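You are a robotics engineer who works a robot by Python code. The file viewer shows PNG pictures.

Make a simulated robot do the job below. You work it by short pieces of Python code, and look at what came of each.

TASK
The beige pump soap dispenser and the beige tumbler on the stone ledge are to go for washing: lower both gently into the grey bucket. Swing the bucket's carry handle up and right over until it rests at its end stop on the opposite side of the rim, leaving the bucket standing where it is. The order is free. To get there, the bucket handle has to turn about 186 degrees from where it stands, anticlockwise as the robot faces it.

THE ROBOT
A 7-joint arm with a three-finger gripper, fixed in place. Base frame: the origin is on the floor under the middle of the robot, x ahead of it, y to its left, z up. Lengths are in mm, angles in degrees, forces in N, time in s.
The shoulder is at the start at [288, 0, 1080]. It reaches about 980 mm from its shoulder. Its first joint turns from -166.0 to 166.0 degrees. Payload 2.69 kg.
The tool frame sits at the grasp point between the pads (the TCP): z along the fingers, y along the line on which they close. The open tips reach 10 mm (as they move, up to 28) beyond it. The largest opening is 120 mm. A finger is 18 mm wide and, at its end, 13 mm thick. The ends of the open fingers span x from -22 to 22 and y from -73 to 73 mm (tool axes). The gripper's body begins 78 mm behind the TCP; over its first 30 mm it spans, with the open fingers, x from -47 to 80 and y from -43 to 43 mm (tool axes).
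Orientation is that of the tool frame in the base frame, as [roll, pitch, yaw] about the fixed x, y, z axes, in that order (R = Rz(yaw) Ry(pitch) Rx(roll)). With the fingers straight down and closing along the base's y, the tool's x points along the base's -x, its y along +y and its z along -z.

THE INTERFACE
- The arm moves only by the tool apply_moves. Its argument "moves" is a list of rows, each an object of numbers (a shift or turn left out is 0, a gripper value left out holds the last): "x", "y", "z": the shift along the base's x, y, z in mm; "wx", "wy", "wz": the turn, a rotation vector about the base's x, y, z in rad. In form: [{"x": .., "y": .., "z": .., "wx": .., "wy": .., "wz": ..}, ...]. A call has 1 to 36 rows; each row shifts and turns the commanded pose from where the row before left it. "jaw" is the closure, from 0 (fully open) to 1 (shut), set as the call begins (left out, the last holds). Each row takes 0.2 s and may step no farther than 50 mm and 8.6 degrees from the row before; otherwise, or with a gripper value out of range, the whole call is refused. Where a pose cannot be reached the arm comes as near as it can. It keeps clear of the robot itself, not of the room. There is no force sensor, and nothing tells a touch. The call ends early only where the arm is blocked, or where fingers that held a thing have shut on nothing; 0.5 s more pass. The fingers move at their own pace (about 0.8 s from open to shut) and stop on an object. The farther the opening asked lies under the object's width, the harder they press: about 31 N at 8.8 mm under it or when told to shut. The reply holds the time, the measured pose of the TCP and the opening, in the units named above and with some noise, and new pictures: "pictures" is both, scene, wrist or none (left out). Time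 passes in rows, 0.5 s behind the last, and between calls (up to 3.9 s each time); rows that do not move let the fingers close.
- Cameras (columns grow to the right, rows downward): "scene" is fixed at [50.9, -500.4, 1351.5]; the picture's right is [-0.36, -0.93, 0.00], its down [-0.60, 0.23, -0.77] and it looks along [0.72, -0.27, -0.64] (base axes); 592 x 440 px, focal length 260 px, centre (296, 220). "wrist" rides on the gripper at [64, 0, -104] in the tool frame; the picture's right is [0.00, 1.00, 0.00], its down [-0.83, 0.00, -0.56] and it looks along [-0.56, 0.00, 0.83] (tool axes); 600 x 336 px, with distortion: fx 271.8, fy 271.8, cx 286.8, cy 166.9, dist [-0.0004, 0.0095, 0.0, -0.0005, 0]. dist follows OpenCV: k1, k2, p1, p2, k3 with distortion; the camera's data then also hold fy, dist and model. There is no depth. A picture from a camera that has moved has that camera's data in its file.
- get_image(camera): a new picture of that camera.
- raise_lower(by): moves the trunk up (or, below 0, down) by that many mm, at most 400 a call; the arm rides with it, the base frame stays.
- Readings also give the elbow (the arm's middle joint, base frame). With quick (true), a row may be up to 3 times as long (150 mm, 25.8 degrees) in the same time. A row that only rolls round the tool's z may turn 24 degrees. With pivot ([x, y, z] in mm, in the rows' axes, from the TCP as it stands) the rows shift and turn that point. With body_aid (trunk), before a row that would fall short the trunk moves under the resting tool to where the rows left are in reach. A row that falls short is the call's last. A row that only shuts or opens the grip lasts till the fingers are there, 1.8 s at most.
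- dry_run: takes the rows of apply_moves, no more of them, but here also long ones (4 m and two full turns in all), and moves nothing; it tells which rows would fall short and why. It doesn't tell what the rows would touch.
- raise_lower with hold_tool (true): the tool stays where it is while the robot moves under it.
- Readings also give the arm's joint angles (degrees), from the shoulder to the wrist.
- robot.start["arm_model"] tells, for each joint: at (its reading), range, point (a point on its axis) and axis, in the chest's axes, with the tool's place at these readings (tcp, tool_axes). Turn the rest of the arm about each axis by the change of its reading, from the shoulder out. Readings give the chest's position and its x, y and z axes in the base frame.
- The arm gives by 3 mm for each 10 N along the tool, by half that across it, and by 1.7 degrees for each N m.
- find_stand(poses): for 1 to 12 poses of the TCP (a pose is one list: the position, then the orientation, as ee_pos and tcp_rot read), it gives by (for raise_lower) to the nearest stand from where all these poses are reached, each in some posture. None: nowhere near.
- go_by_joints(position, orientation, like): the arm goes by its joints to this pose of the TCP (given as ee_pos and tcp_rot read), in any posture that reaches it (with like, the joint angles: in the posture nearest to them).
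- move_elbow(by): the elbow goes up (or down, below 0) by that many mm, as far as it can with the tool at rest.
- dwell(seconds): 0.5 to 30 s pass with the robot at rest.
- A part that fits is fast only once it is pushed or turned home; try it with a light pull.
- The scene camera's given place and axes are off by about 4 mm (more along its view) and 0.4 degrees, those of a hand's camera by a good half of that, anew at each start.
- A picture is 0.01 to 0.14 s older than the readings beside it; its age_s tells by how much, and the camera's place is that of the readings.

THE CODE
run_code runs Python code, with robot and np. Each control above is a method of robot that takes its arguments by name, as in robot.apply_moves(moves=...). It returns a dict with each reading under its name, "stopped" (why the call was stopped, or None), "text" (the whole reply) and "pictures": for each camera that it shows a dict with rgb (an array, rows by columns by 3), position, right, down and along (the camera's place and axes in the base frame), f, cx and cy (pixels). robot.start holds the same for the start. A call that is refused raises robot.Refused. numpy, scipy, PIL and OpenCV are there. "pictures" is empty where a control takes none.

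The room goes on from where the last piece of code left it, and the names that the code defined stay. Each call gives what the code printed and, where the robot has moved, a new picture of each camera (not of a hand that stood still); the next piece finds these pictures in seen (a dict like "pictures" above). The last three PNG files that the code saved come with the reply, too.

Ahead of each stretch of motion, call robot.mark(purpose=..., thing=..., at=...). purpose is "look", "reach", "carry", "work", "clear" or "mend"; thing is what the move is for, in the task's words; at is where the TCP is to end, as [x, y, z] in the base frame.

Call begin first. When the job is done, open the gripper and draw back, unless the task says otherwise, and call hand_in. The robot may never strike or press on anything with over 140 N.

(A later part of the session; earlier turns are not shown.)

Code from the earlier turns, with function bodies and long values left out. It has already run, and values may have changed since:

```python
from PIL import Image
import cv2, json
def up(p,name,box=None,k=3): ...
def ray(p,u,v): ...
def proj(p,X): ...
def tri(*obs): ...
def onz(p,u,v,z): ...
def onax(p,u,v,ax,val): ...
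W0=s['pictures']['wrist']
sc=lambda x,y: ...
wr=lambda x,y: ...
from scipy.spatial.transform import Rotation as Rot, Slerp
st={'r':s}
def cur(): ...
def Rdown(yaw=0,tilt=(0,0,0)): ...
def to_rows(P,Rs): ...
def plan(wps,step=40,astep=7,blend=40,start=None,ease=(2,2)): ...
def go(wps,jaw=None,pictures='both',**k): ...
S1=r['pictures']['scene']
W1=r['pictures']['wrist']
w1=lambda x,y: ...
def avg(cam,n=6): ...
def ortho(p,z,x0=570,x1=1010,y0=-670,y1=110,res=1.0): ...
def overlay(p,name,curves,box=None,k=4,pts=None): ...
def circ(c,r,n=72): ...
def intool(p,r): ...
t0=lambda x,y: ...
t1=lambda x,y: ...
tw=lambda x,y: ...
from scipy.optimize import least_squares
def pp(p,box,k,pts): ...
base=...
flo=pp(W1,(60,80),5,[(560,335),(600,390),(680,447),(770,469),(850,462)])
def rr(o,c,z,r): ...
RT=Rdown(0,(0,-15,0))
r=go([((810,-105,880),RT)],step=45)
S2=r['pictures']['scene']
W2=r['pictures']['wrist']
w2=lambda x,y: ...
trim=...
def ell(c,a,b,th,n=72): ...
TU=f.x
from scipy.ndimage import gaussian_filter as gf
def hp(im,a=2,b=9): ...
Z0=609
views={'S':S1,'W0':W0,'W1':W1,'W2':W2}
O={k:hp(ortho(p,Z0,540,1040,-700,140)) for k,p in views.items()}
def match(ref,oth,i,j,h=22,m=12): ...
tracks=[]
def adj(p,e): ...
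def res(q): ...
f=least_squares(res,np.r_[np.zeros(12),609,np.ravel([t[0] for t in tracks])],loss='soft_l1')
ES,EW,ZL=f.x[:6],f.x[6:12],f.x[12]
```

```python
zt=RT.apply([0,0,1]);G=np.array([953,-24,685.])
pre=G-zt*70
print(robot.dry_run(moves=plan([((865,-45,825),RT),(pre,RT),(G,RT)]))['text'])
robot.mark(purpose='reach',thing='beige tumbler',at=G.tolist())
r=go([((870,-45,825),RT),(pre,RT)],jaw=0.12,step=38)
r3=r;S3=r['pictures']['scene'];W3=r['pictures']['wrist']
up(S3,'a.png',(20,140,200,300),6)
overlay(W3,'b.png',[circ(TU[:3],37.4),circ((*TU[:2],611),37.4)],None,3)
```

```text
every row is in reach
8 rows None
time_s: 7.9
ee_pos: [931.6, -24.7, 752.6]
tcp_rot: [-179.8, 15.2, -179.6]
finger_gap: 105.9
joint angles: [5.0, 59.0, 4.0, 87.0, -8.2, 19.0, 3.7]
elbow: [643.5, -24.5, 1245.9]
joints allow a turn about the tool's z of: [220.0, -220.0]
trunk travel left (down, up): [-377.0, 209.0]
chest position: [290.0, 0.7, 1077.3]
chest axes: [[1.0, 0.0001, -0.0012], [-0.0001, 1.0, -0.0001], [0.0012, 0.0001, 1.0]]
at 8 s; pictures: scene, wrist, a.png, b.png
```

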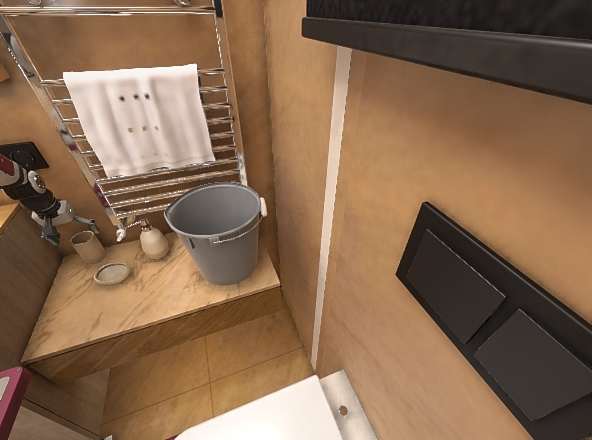

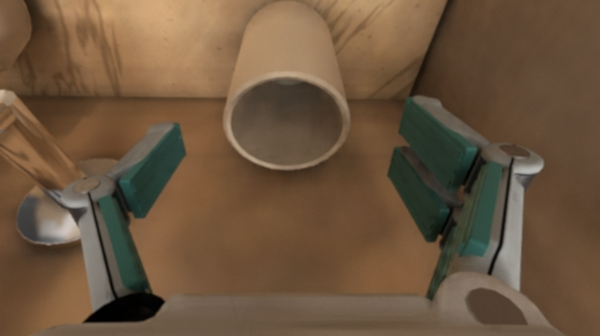

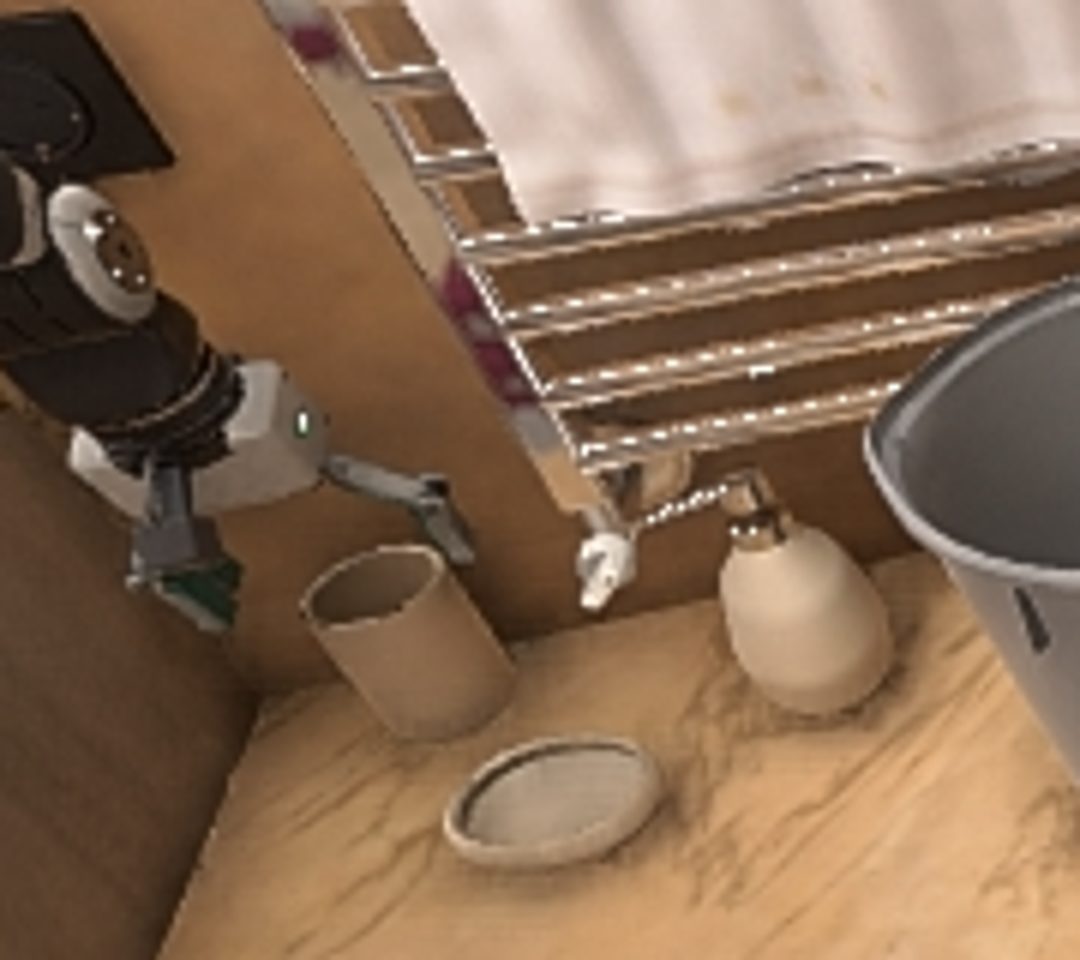

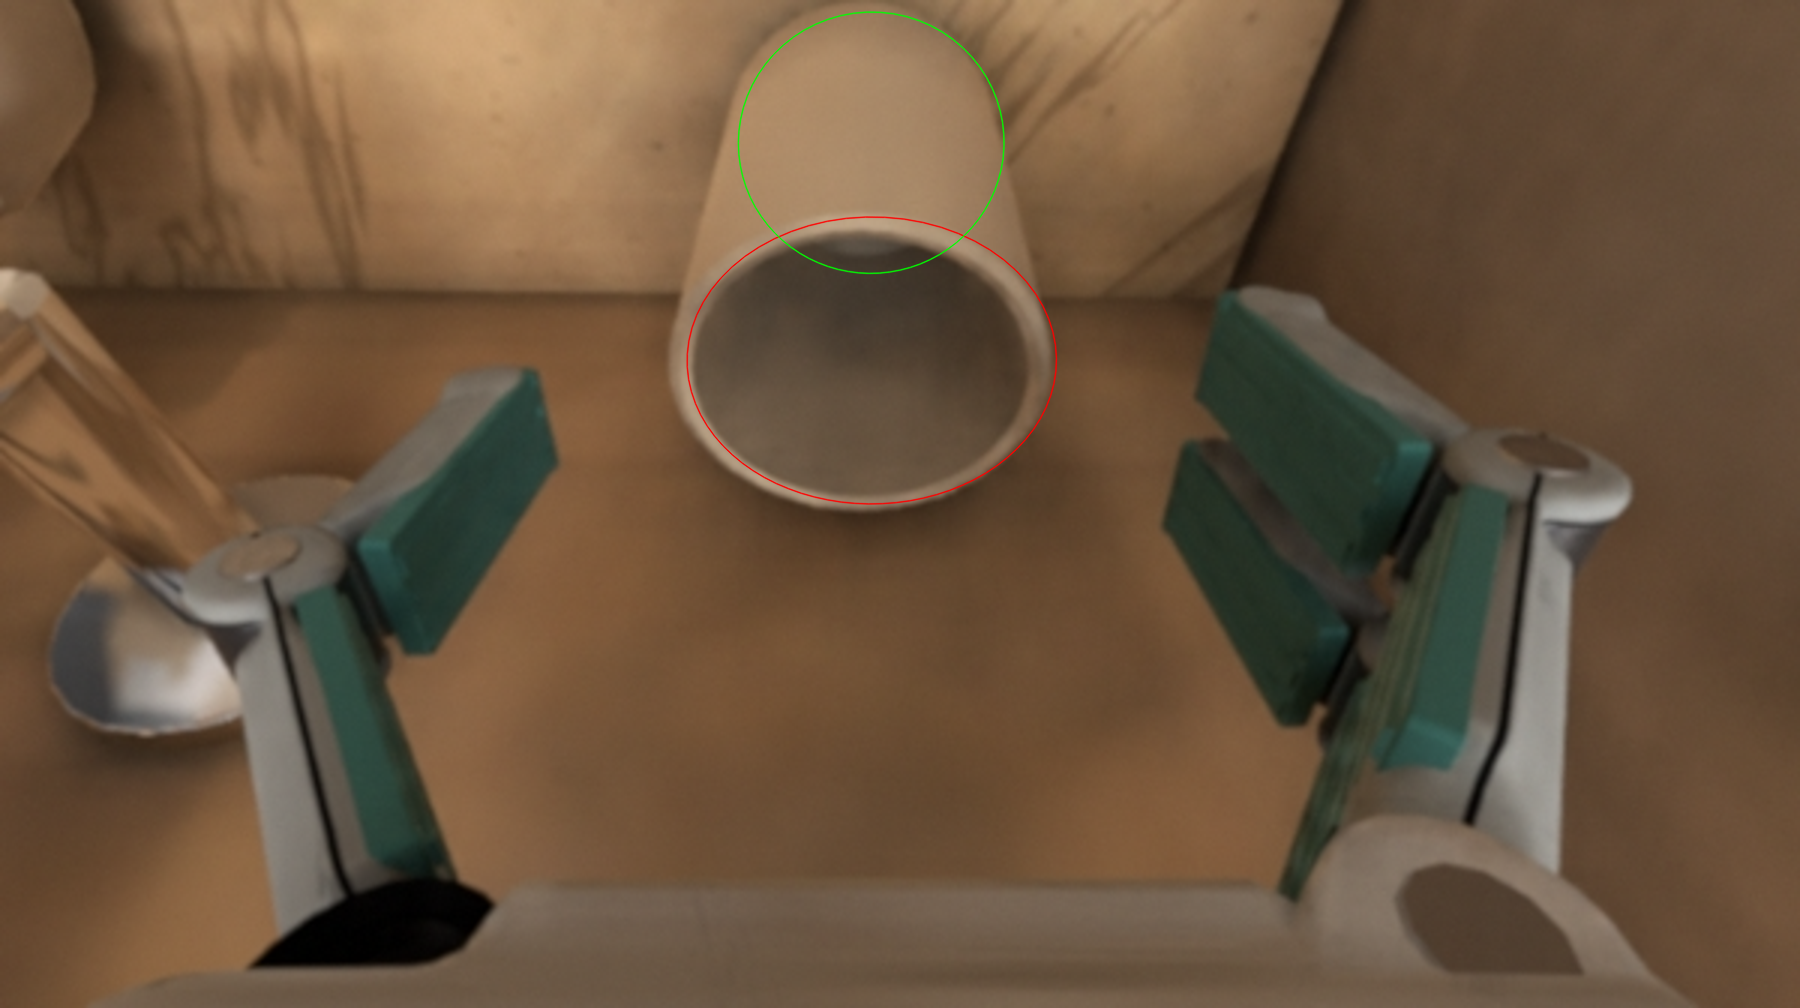

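```python
def refresh(n=6):
    rs=[robot.get_image(camera='wrist') for i in range(n)]
    return rs
q=robot.get_image(camera='wrist');print(q.keys(),q['text'],q['pictures']['wrist']['position'],W3['position'])
G=np.array([952,-24.5,685.])
r=go([(G,RT)],step=28,ease=(1,2),pictures='none')
r=robot.apply_moves(moves=[{}],jaw=0.52,pictures='both');st['r']=r;print(r['text'])
r4=r;S4=r['pictures']['scene'];W4=r['pictures']['wrist']
up(S4,'a.png',(20,140,200,300),6)
overlay(W4,'b.png',[circ((953,-25,710),37.6),circ((953,-25,611),37.6)],None,3)
```

```text
dict_keys(['stopped', 'text', 'taken', 'pictures']) taken [844.5 -25.2 836.5] [844.5 -25.2 836.5]
5 rows None
time_s: 9.3
ee_pos: [954.3, -25.2, 686.6]
tcp_rot: [179.9, 14.9, 179.9]
finger_gap: 105.9
joint angles: [4.7, 69.1, 3.9, 77.3, -8.0, 18.8, 3.5]
elbow: [667.6, -29.3, 1181.5]
joints allow a turn about the tool's z of: [220.0, -210.0]
trunk travel left (down, up): [-377.0, 209.0]
chest position: [290.0, 0.7, 1077.3]
chest axes: [[1.0, 0.0, -0.0012], [0.0, 1.0, -0.0001], [0.0012, 0.0001, 1.0]]
time_s: 10.4
ee_pos: [953.8, -24.8, 686.4]
tcp_rot: [179.9, 14.7, 180.0]
finger_gap: 70.8
joint angles: [4.8, 69.2, 4.0, 77.3, -8.0, 19.0, 3.5]
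elbow: [667.6, -29.3, 1181.5]
joints allow a turn about the tool's z of: [220.0, -210.0]
trunk travel left (down, up): [-377.0, 209.0]
chest position: [290.0, 0.7, 1077.3]
chest axes: [[1.0, 0.0, -0.0012], [0.0, 1.0, -0.0001], [0.0012, 0.0001, 1.0]]
at 10 s; pictures: scene, wrist, a.png, b.png
```

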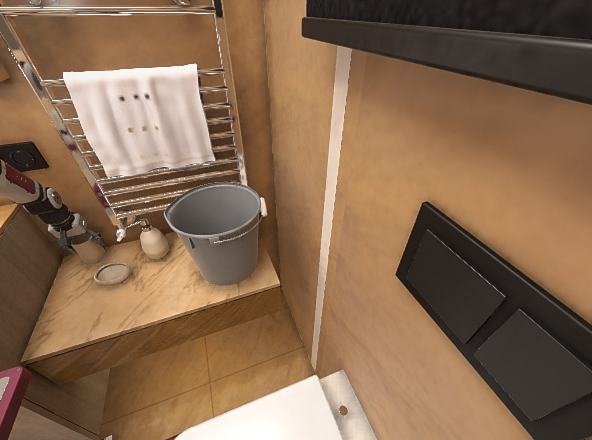

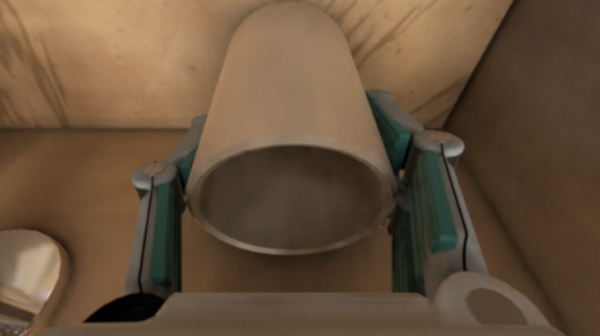

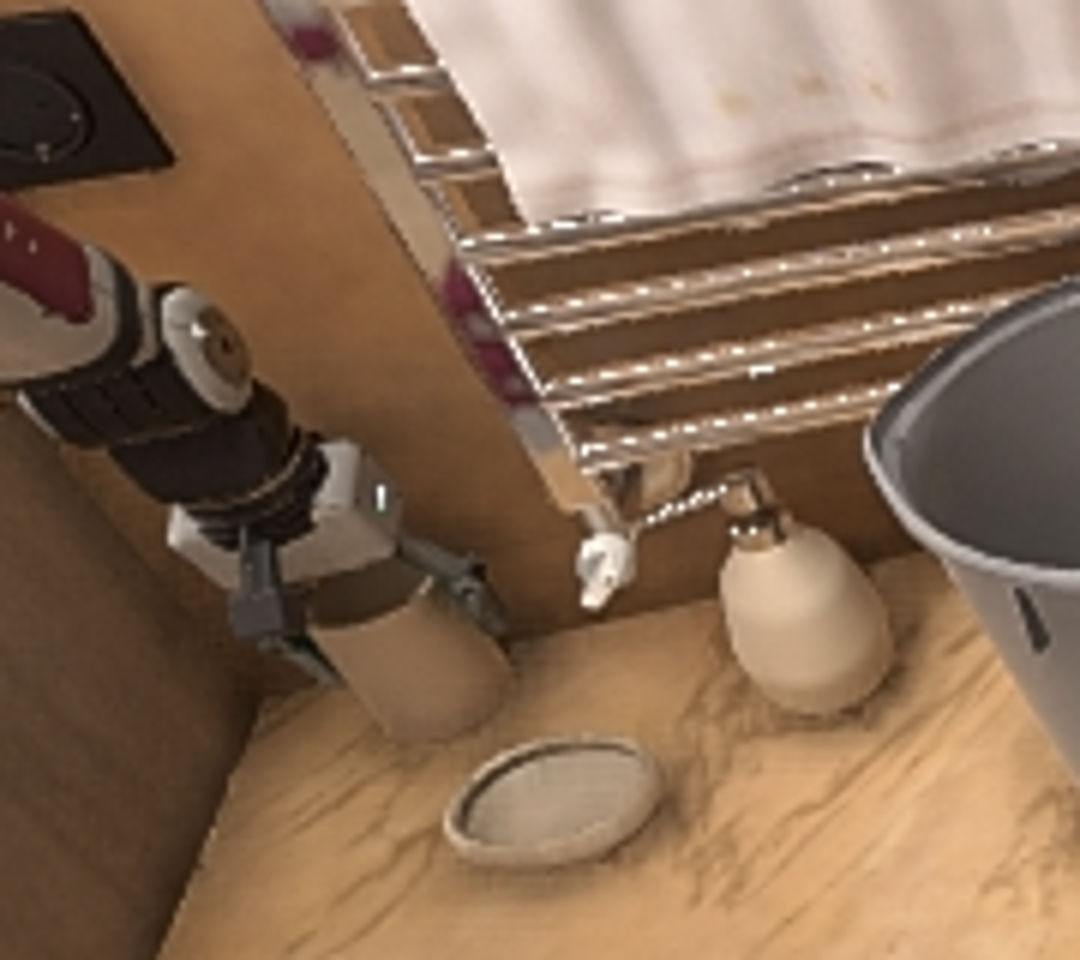

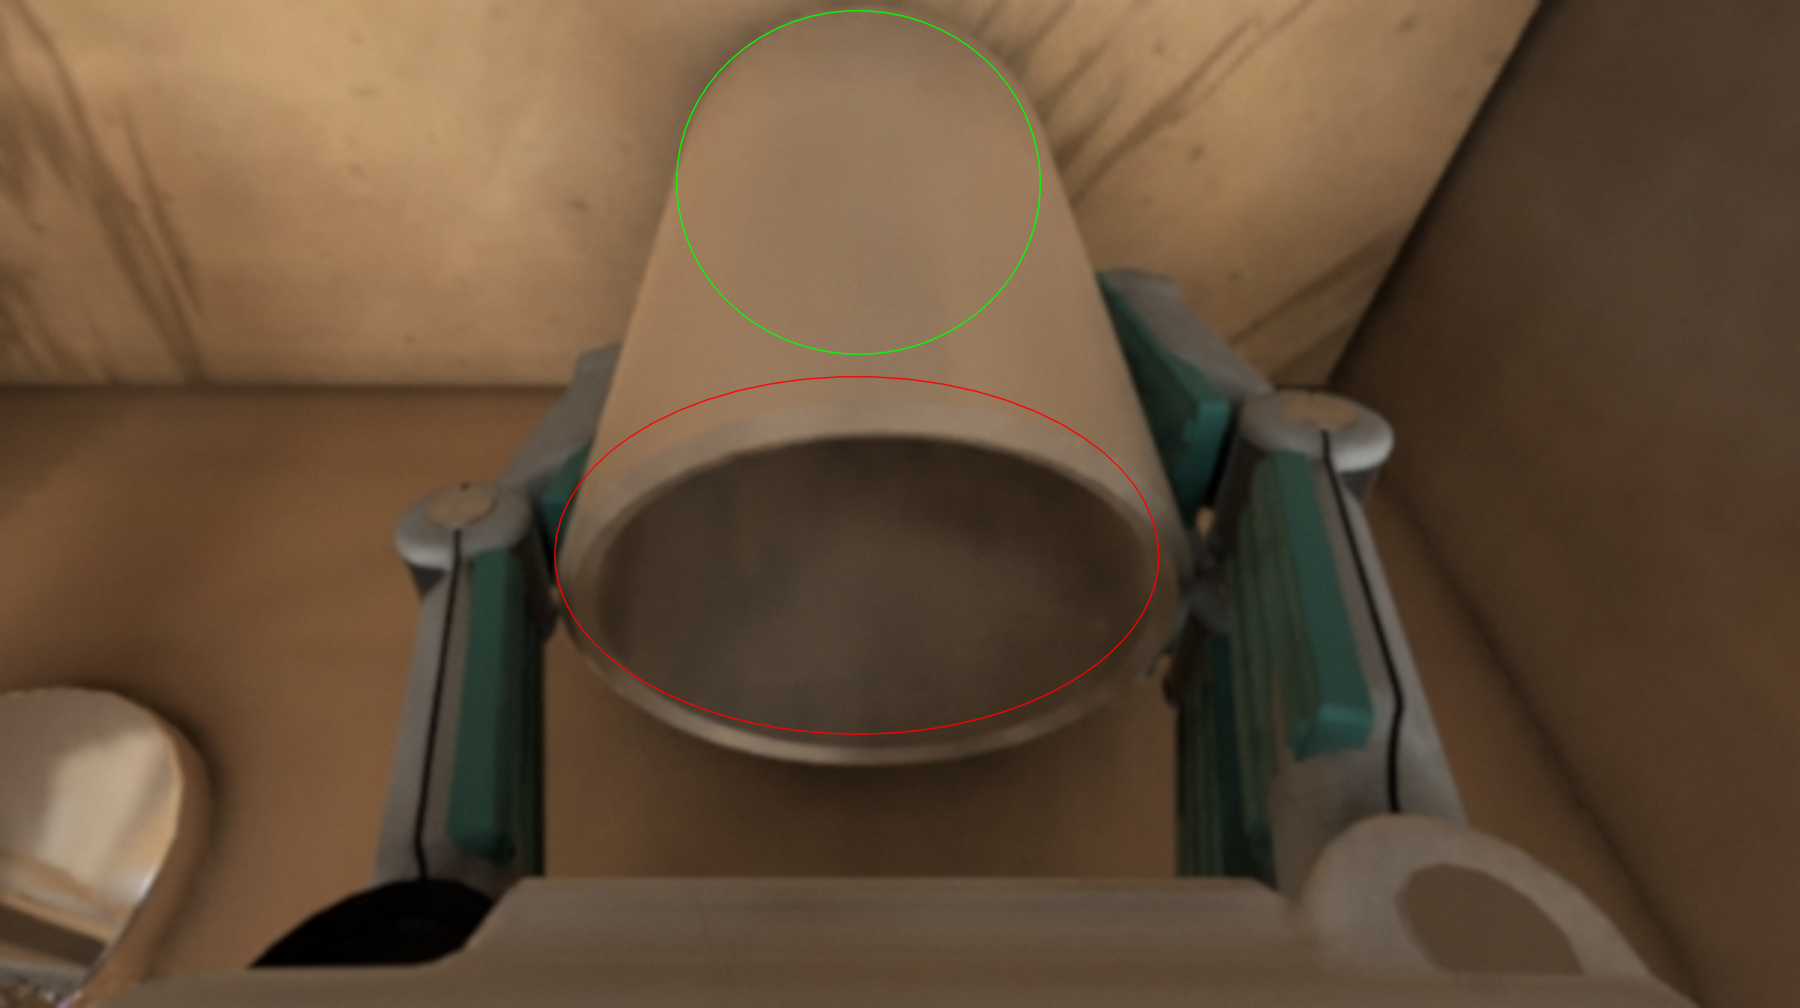

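```python
def Ryt(yaw,tilt): return Rot.from_euler('z',yaw,degrees=True)*Rdown(0,(0,-tilt,0))
PT=np.array([714,-538,0.])
wps=[((940,-25,760),Ryt(0,14.8)),((790,-150,950),Ryt(-35,14.8)),((740,-340,1010),Ryt(-75,14.8)),((716,-534,975),Ryt(-112,14.8))]
rows=plan(wps,step=45,astep=8,blend=70);print(len(rows))
print(robot.dry_run(moves=rows+[dict(z=-285)]))
```

```text
20
{'stopped': None, 'text': 'every row is in reach', 'every row is in reach': '', 'pictures': {}}
at 10 s; pictures: scene, wrist
```

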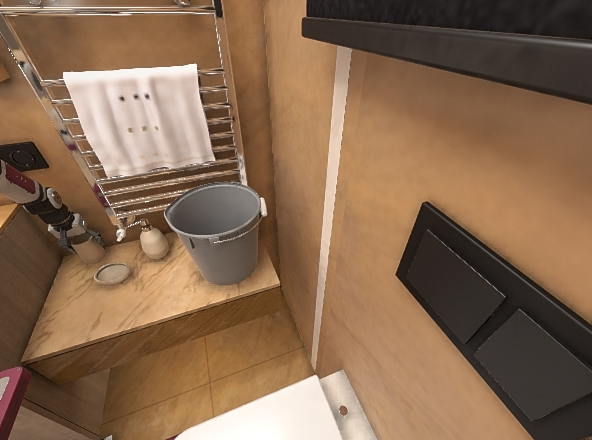

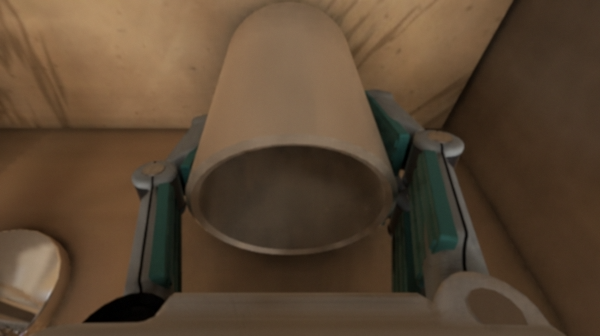

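```python
def box_pts(lo,hi,d=6):
    ax=[np.linspace(l,h,max(2,int(np.ceil((h-l)/d))+1)) for l,h in zip(lo,hi)]
    P=np.stack(np.meshgrid(*ax,indexing='ij'),-1).reshape(-1,3)
    m=np.zeros(len(P),bool)
    for k in range(3):m|=np.isclose(P[:,k],lo[k])|np.isclose(P[:,k],hi[k])
    return P[m]
def tipz(g): return -85+np.sqrt(61**2-(g/2+12-28.7)**2)+52
def hand(g):
    H={};ky=g/2+12;kz=tipz(g)-52
    for sgn,xw,xk,n in((1,22,26,'+'),(-1,9,11,'-')):
        a=box_pts((-xw,g/2,kz+7),(xw,g/2+14,kz+52));t=np.linspace(0,2*np.pi,16)
        b=np.array([(x,ky+9*np.cos(u),kz+9*np.sin(u)) for x in np.linspace(-xk,xk,7) for u in t])
        c=np.array([(x,28.7+(ky-28.7)*u+o,-85+(kz+85)*u) for x in np.linspace(-xk,xk,7) for u in np.linspace(0.1,1,9) for o in(-11,8)])
        H['tip'+n]=a*[1,sgn,1];H['link'+n]=np.vstack([b,c])*[1,sgn,1]
    b=box_pts((-47,-43,-140),(47,43,-78),8);b[:,0]*=np.interp(b[:,1],[-43,15,43],[.5,1,1]);H['body']=b
    c=box_pts((-13,-14,-32),(13,14,2),7);H['cam']=np.array([64,0,-104])+np.outer(c[:,0],[.83,0,.56])+np.outer(c[:,1],[0,1,0])+np.outer(c[:,2],[-.56,0,.83])
    H['wrist']=np.vstack([circ((0,0,z),np.interp(-z,[140,170,200,280],[36,42,55,55]),20) for z in np.arange(-140,-285,-12)])
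    return H
def sdbox(P,lo,hi):
    q=np.maximum(np.array(lo)-P,P-np.array(hi));return np.linalg.norm(np.maximum(q,0),axis=1)+np.minimum(q.max(1),0)
BC=np.array([743.,-497.])
def sdbucket(P):
    d=P[:,:2]-BC;rr=np.hypot(*d.T);az=np.degrees(np.arctan2(d[:,1],d[:,0]))
    sp=16*np.clip(1-np.abs(az-79.5)/28,0,1)*np.clip((P[:,2]-835)/35,0,1)
    Q=np.stack([rr-sp,P[:,2]],1);a=np.array([101,612.]);b=np.array([130,868.])
    t=np.clip((Q-a)@(b-a)/((b-a)@(b-a)),0,1)
    return np.minimum(np.linalg.norm(Q-a-t[:,None]*(b-a),axis=1)-1.5,np.linalg.norm(Q-[134,866],axis=1)-4)
env={'bars':lambda P:sdbox(P,(913,-610,775),(1000,-170,1800)),'post':lambda P:sdbox(P,(904,-178,765),(1000,-146,1800)),'postR':lambda P:sdbox(P,(904,-636,765),(1000,-600,1800)),
 'valve':lambda P:sdbox(P,(871,-179,712),(935,-146,748)),'towel':lambda P:sdbox(P,(895,-540,938),(940,-205,1230)),'cab':lambda P:sdbox(P,(490,88,0),(1000,900,900)),
 'wall':lambda P:999-P[:,0],'wallR':lambda P:P[:,1]+745,'bucket':sdbucket}
def clear(p,R,H,env=env):
    out=[]
    for hn,h in H.items():
        P=R.apply(h)+p
        for en,f in env.items(): out.append((round(float(f(P).min()),1),hn,en))
    return sorted(out)
def walk(rows,start=None):
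    p,R=start or cur();out=[]
    for w in rows:
        p=p+[w.get(k,0) for k in 'xyz'];R=Rot.from_rotvec([w.get(k,0) for k in('wx','wy','wz')])*R;out.append((p,R))
    return out
pg,Rg=cur()
H=hand(73);H['obj']=Rg.inv().apply(np.vstack([circ((954,-24,z),38,24) for z in(611,645,680,712)])-pg)
for p,R in walk(rows): print(p.round(),clear(p,R,H)[:2])
for z in (900,850,800,750,690): print(z,clear(np.array([716,-536,z]),R,H)[:3])
print(clear(np.array([716,-536,690]),R,hand(88))[:3])
```

```text
[951. -25. 701.] [(9.6, 'obj', 'wall'), (20.3, 'tip+', 'wall')]
[946. -25. 729.] [(15.0, 'obj', 'wall'), (25.7, 'tip+', 'wall')]
[932. -32. 767.] [(28.8, 'obj', 'wall'), (38.2, 'tip+', 'wall')]
[910. -50. 798.] [(38.2, 'link-', 'post'), (43.7, 'tip-', 'post')]
[886. -70. 829.] [(27.5, 'tip-', 'post'), (32.6, 'link-', 'post')]
[862. -90. 859.] [(32.3, 'obj', 'post'), (40.4, 'obj', 'valve')]
[ 838. -110.  889.] [(37.2, 'obj', 'post'), (53.8, 'body', 'post')]
[ 815. -131.  918.] [(52.0, 'obj', 'post'), (57.8, 'tip+', 'post')]
[ 796. -156.  942.] [(58.5, 'tip+', 'post'), (63.4, 'body', 'post')]
[ 781. -187.  960.] [(68.2, 'tip+', 'post'), (69.4, 'tip+', 'towel')]
[ 771. -223.  973.] [(67.7, 'tip+', 'towel'), (68.4, 'link+', 'towel')]
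[ 761. -259.  985.] [(64.7, 'obj', 'bucket'), (75.4, 'link+', 'towel')]
[ 752. -296.  996.] [(52.9, 'obj', 'bucket'), (83.4, 'link+', 'towel')]
[ 743. -334. 1002.] [(56.5, 'obj', 'bucket'), (91.3, 'link+', 'towel')]
[ 736. -373. 1002.] [(56.8, 'obj', 'bucket'), (98.9, 'link+', 'towel')]
[ 731. -413.  997.] [(53.1, 'obj', 'bucket'), (103.2, 'tip+', 'bucket')]
[ 726. -453.  990.] [(63.4, 'obj', 'bucket'), (104.1, 'tip-', 'bucket')]
[ 721. -494.  982.] [(79.0, 'obj', 'bucket'), (102.6, 'wrist', 'towel')]
[ 718. -521.  977.] [(65.4, 'obj', 'bucket'), (99.2, 'tip-', 'bucket')]
[ 716. -534.  975.] [(54.4, 'obj', 'bucket'), (94.7, 'tip-', 'bucket')]
900 [(37.8, 'obj', 'bucket'), (43.3, 'tip-', 'bucket'), (46.5, 'tip+', 'bucket')]
850 [(32.1, 'obj', 'bucket'), (37.4, 'tip-', 'bucket'), (40.1, 'tip+', 'bucket')]
800 [(26.5, 'obj', 'bucket'), (31.7, 'tip-', 'bucket'), (34.5, 'tip+', 'bucket')]
750 [(20.9, 'obj', 'bucket'), (26.1, 'tip-', 'bucket'), (28.8, 'tip+', 'bucket')]
690 [(14.1, 'obj', 'bucket'), (19.3, 'tip-', 'bucket'), (22.1, 'tip+', 'bucket')]
[(14.8, 'tip-', 'bucket'), (19.3, 'tip+', 'bucket'), (21.6, 'link-', 'bucket')]
at 10 s; pictures: none, as the robot has not moved
```

```python
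robot.mark(purpose='carry',thing='beige tumbler',at=[716,-536,690])
wps=[((938,-25,760),Ryt(0,14.8)),((780,-140,950),Ryt(-35,14.8)),((740,-340,1005),Ryt(-75,14.8)),((717,-532,965),Ryt(-112,14.8))]
r=go(wps,step=45,astep=8,blend=70)
r5=r;S5=r['pictures']['scene'];W5=r['pictures']['wrist']
bk=[circ((*BC,870),135),circ((*BC,614),100)]
overlay(S5,'a.png',bk,(100,20,340,300),4);overlay(W5,'b.png',bk,None,3)
```

```text
20 rows None
time_s: 15.5
ee_pos: [719.5, -530.8, 964.5]
tcp_rot: [179.9, 15.3, 67.7]
finger_gap: 70.8
joint angles: [29.8, 53.0, -32.8, 66.0, 14.2, 59.1, 56.4]
elbow: [563.7, -180.8, 1290.9]
joints allow a turn about the tool's z of: [130.0, -260.0]
trunk travel left (down, up): [-377.0, 209.0]
chest position: [290.1, 0.2, 1079.6]
chest axes: [[1.0, -0.0001, -0.0011], [0.0001, 1.0, 0.0007], [0.0011, -0.0007, 1.0]]
at 16 s; pictures: scene, wrist, a.png, b.png
```

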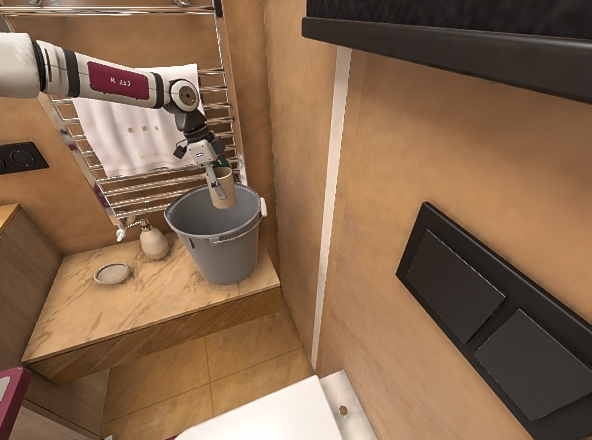

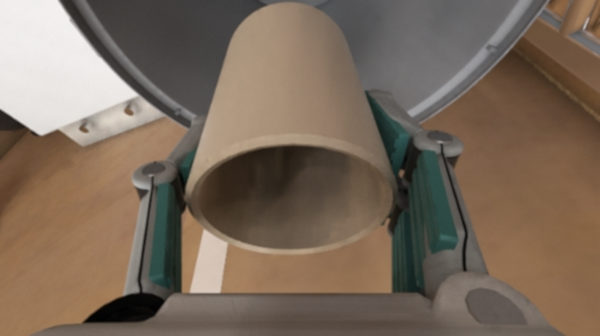

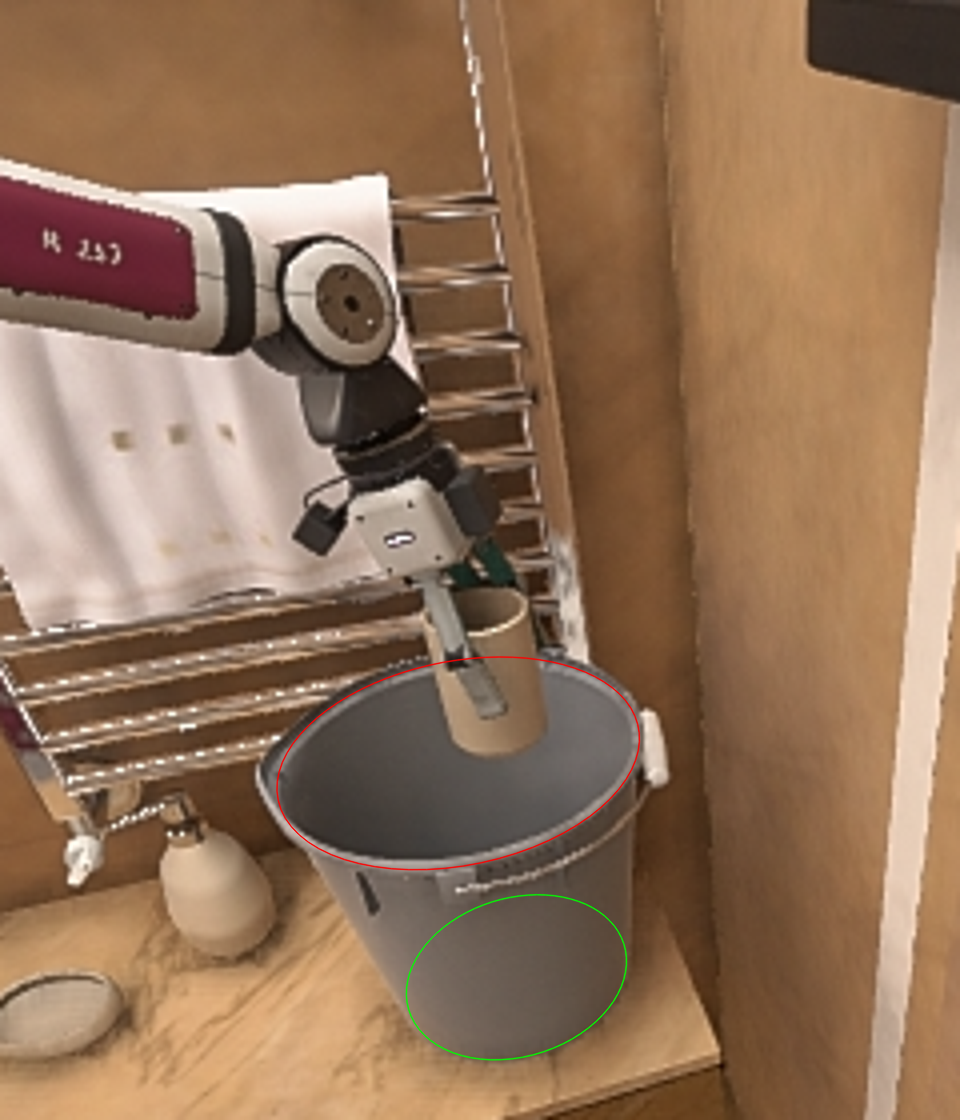

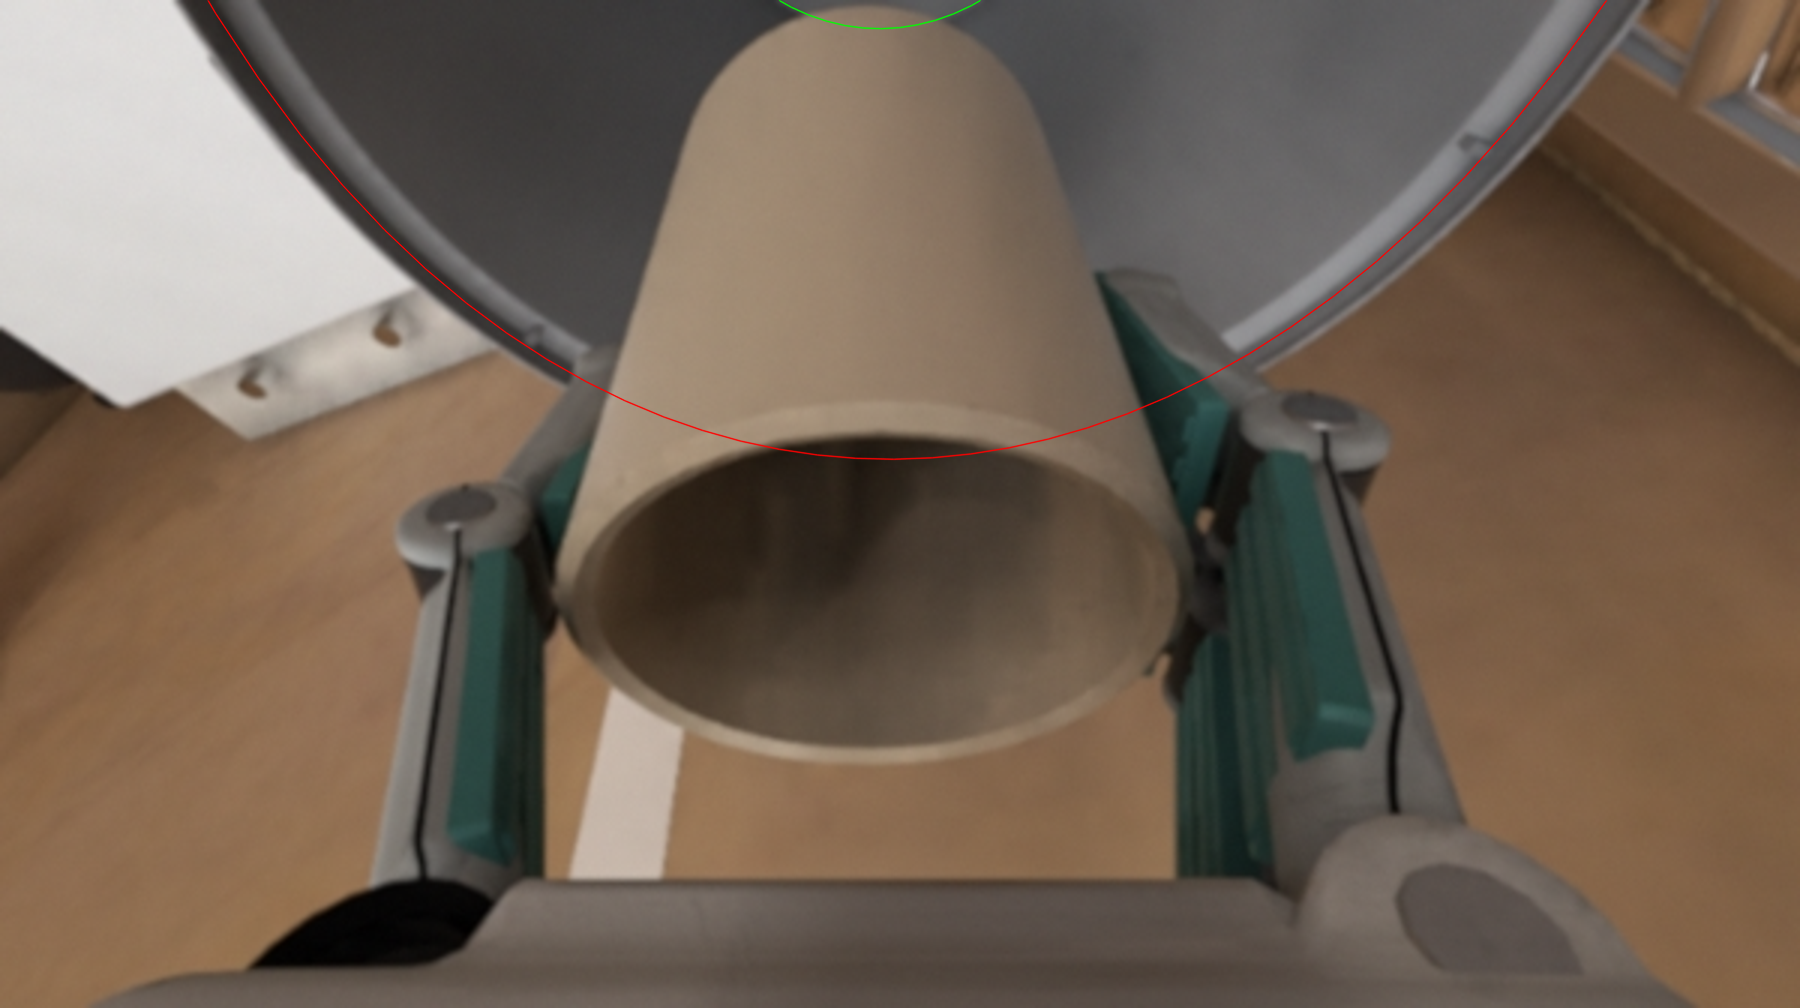

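```python
RP=Ryt(-112,14.9)
r=go([((715,-537,708),RP)],step=36,ease=(2,3))
r6=r;S6=r['pictures']['scene'];W6=r['pictures']['wrist']
overlay(S6,'a.png',bk,(100,20,340,300),4);overlay(W6,'b.png',bk[1:],None,3)
H=hand(71);R5=Rot.from_euler('xyz',r5['tcp_rot'],degrees=True)
def show_hand(p,rr,H,name,box,k):
    R=Rot.from_euler('xyz',rr['tcp_rot'],degrees=True)
    im=Image.fromarray(np.asarray(p['rgb']).astype('uint8')).crop(box);im=np.array(im.resize((im.width*k,im.height*k),Image.BICUBIC))
    for n,h in H.items():
        uv=(proj(p,R.apply(h)+rr['ee_pos'])+.5-box[:2])*k
        cv2.polylines(im,[cv2.convexHull(uv.astype('int32'))],True,(0,255,0),1,cv2.LINE_AA)
    Image.fromarray(im).save(name)
show_hand(adj(S5,ES),r5,H,'c.png',(155,70,255,220),8)
```

```text
10 rows None
time_s: 17.9
ee_pos: [713.7, -537.5, 707.1]
tcp_rot: [-179.9, 14.7, 68.1]
finger_gap: 70.8
joint angles: [34.0, 75.8, -27.0, 62.7, 19.0, 39.7, 57.6]
elbow: [596.7, -230.1, 1140.4]
joints allow a turn about the tool's z of: [130.0, -270.0]
trunk travel left (down, up): [-377.0, 209.0]
chest position: [290.2, 0.1, 1079.6]
chest axes: [[1.0, 0.0, -0.0011], [0.0, 1.0, 0.0009], [0.0011, -0.0009, 1.0]]
at 18 s; pictures: scene, wrist, a.png, b.png, c.png
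```

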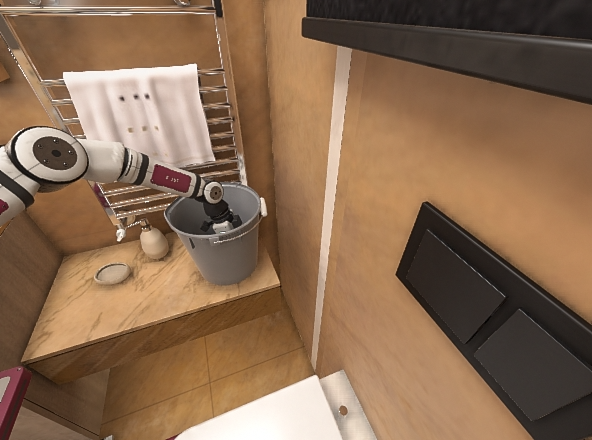

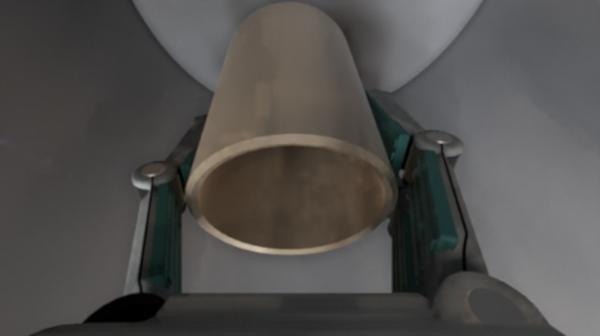

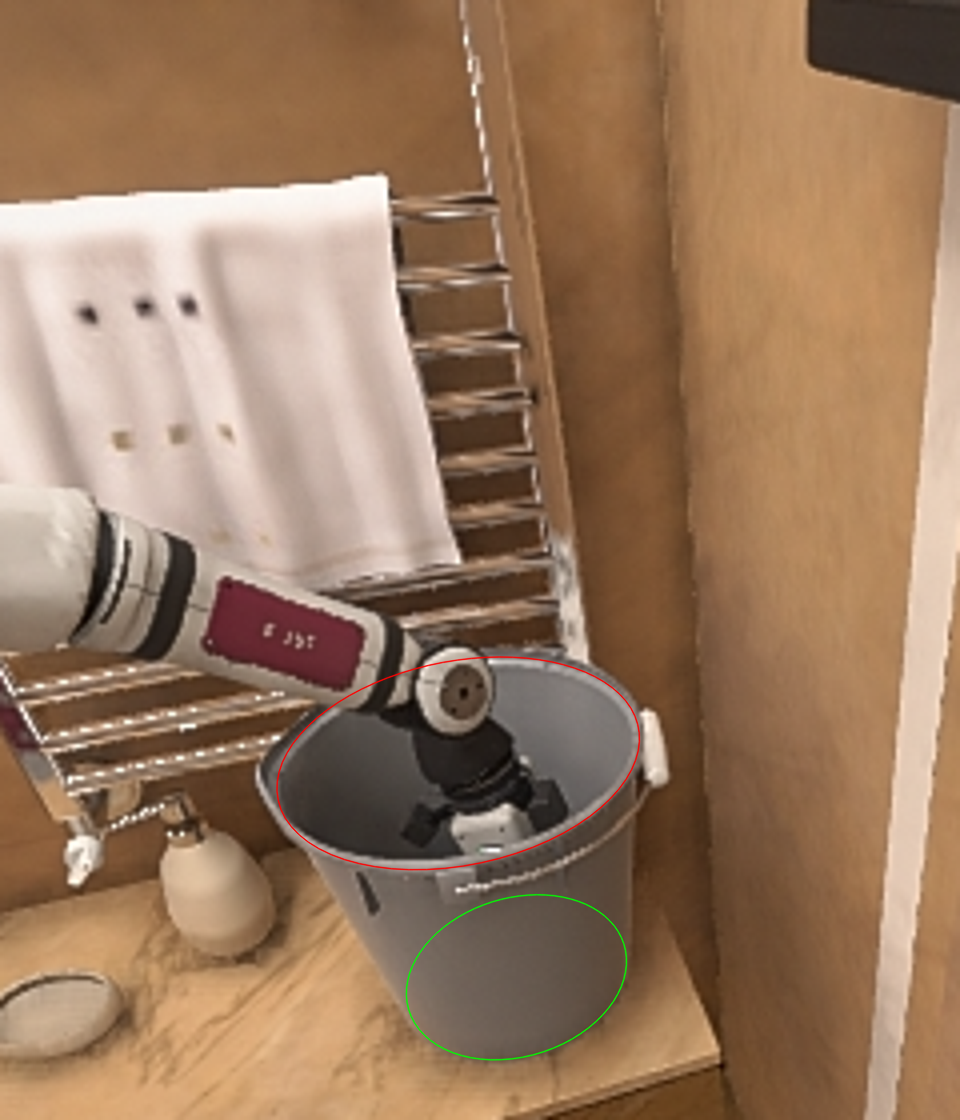

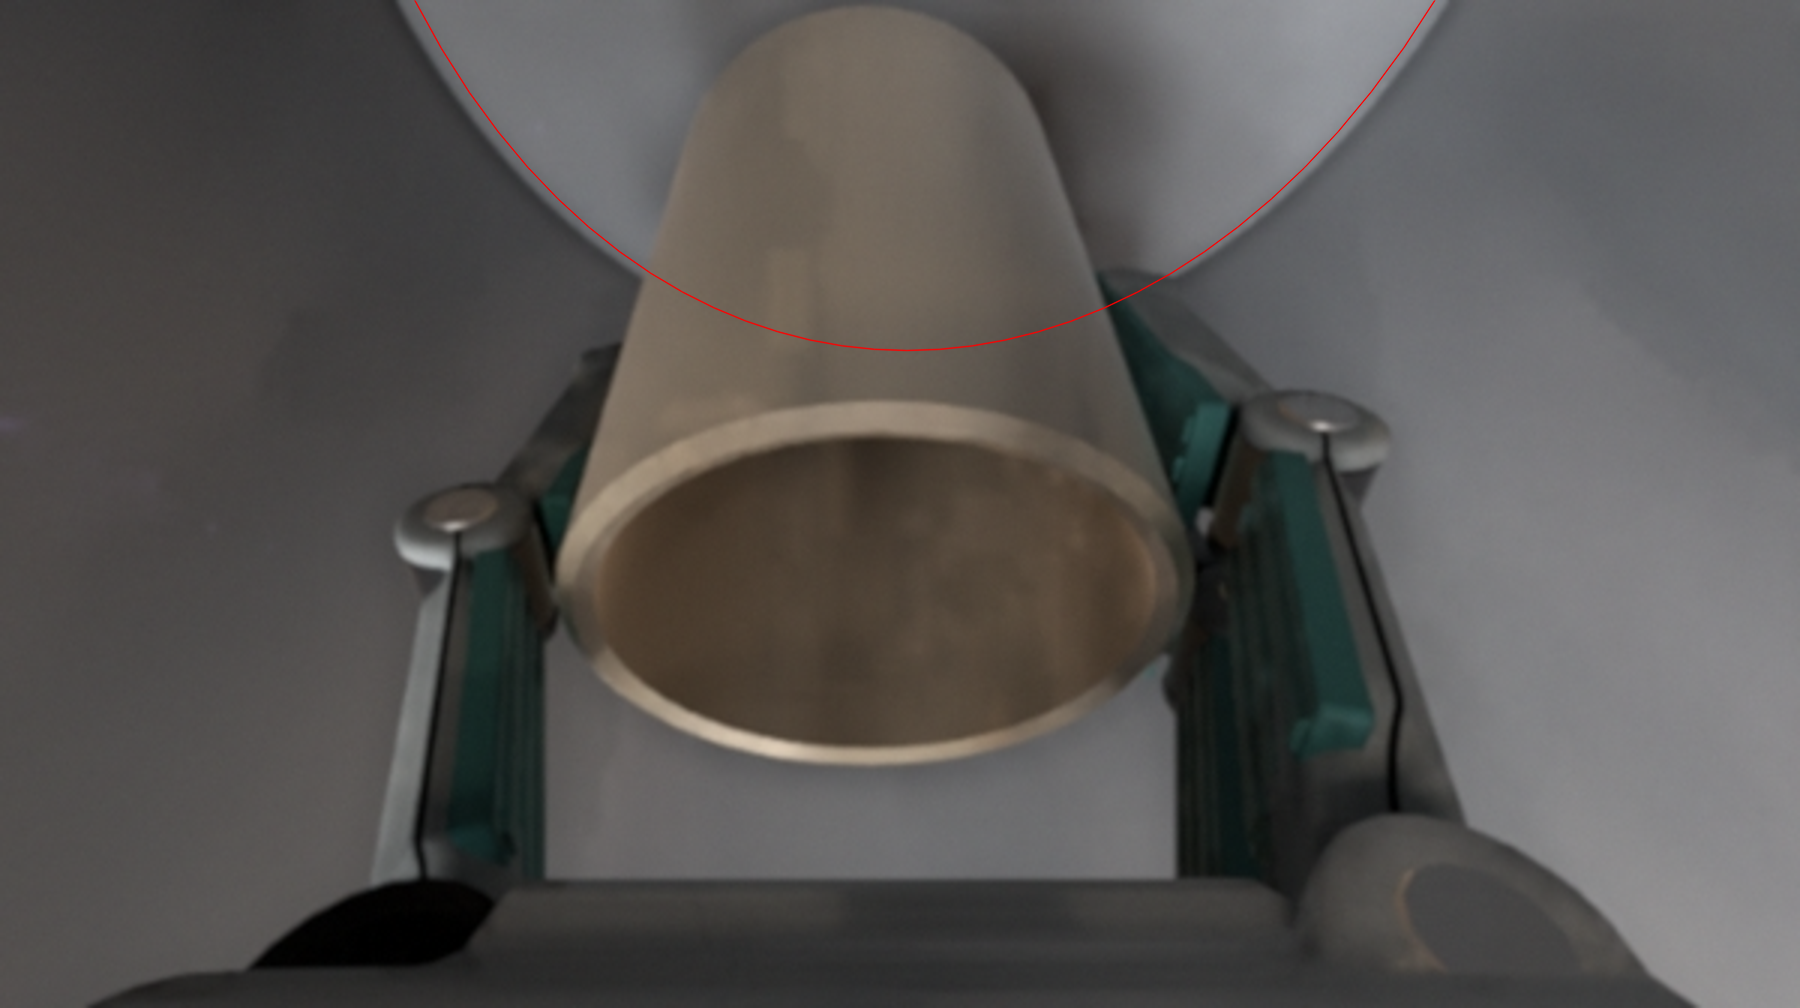

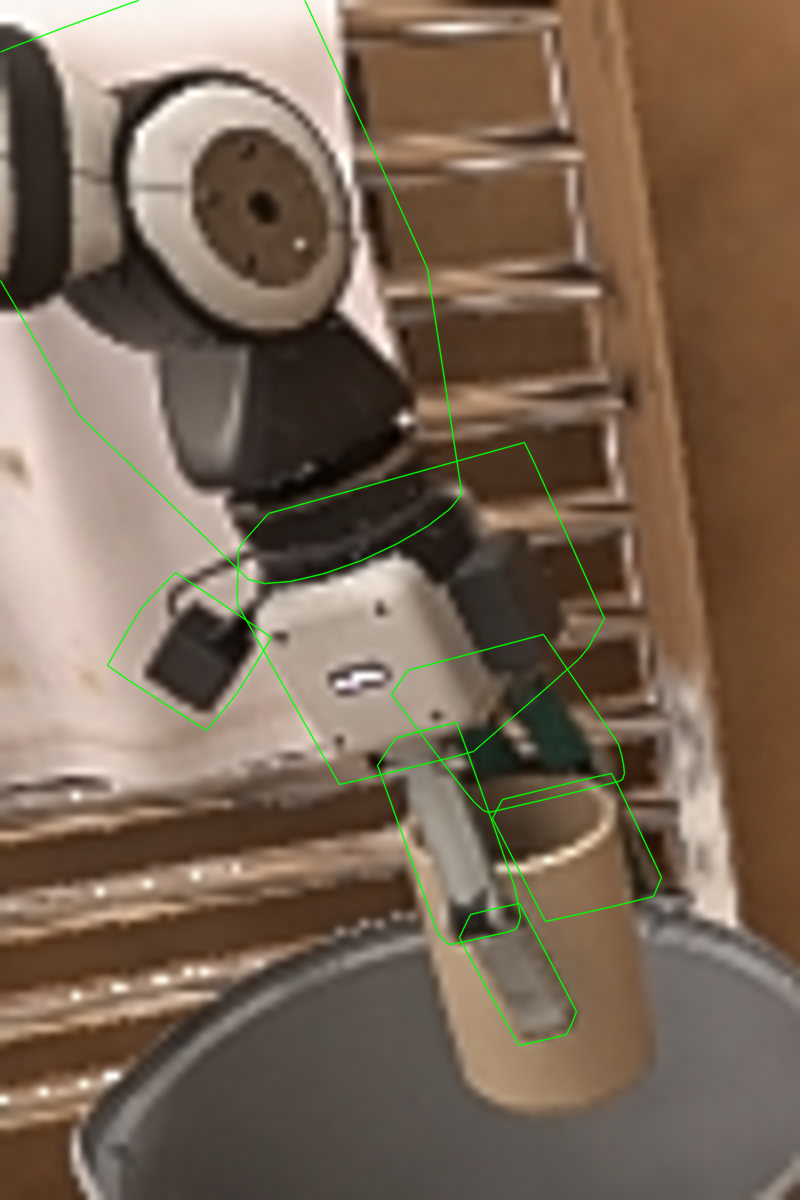

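```python
w6=lambda x,y:(W6,x/3-.5,y/3-.5)
fl6=[w6(*a) for a in[(397,0),(450,92),(520,180),(590,243),(640,277),(1180,277),(1260,222),(1350,137),(1410,62),(1450,0)]]
f=least_squares(lambda q:[rr(o,q[:2],q[2],q[3]) for o in fl6]+[.4*rr(o,q[:2],q[2],q[3]) for o in flo]+[.2*rr(o,q[:2],611,q[3]+2) for o in base],[743,-497,614,100]);print(f.x,f.fun.round(1))
r=robot.apply_moves(moves=[dict(z=-5,y=-1),dict(z=-5,y=-1),dict(z=-4),dict(z=-2.5),dict(z=-1.5),dict(z=-1)],pictures='both');st['r']=r;print(r['text'])
r7=r;W7=r['pictures']['wrist'];overlay(W7,'b.png',bk[1:],None,3)
```

```text
[ 742.93540518 -495.0053778   620.74242647   99.31315769] [-0.2  0.3  0.4  0.1 -0.4 -0.   0.4  0.7  0.6  0.2 -1.9 -1.9 -1.2 -0.6
  0.7 -1.  -0.9 -0.5  0.6  0.6  0.7  0.1  0.2  0.2  0.1 -0.2 -0.6  0.1
  0.2 -0.   0.1  0.1  0.1]
time_s: 19.4
ee_pos: [712.9, -539.4, 690.5]
tcp_rot: [180.0, 14.7, 68.1]
finger_gap: 70.8
joint angles: [34.5, 78.0, -26.7, 61.2, 19.3, 39.0, 57.8]
elbow: [599.9, -235.4, 1130.0]
joints allow a turn about the tool's z of: [130.0, -270.0]
trunk travel left (down, up): [-377.0, 209.0]
chest position: [290.1, 0.1, 1079.6]
chest axes: [[1.0, 0.0, -0.0011], [0.0, 1.0, 0.0008], [0.0011, -0.0008, 1.0]]
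at 19 s; pictures: scene, wrist, b.png
```

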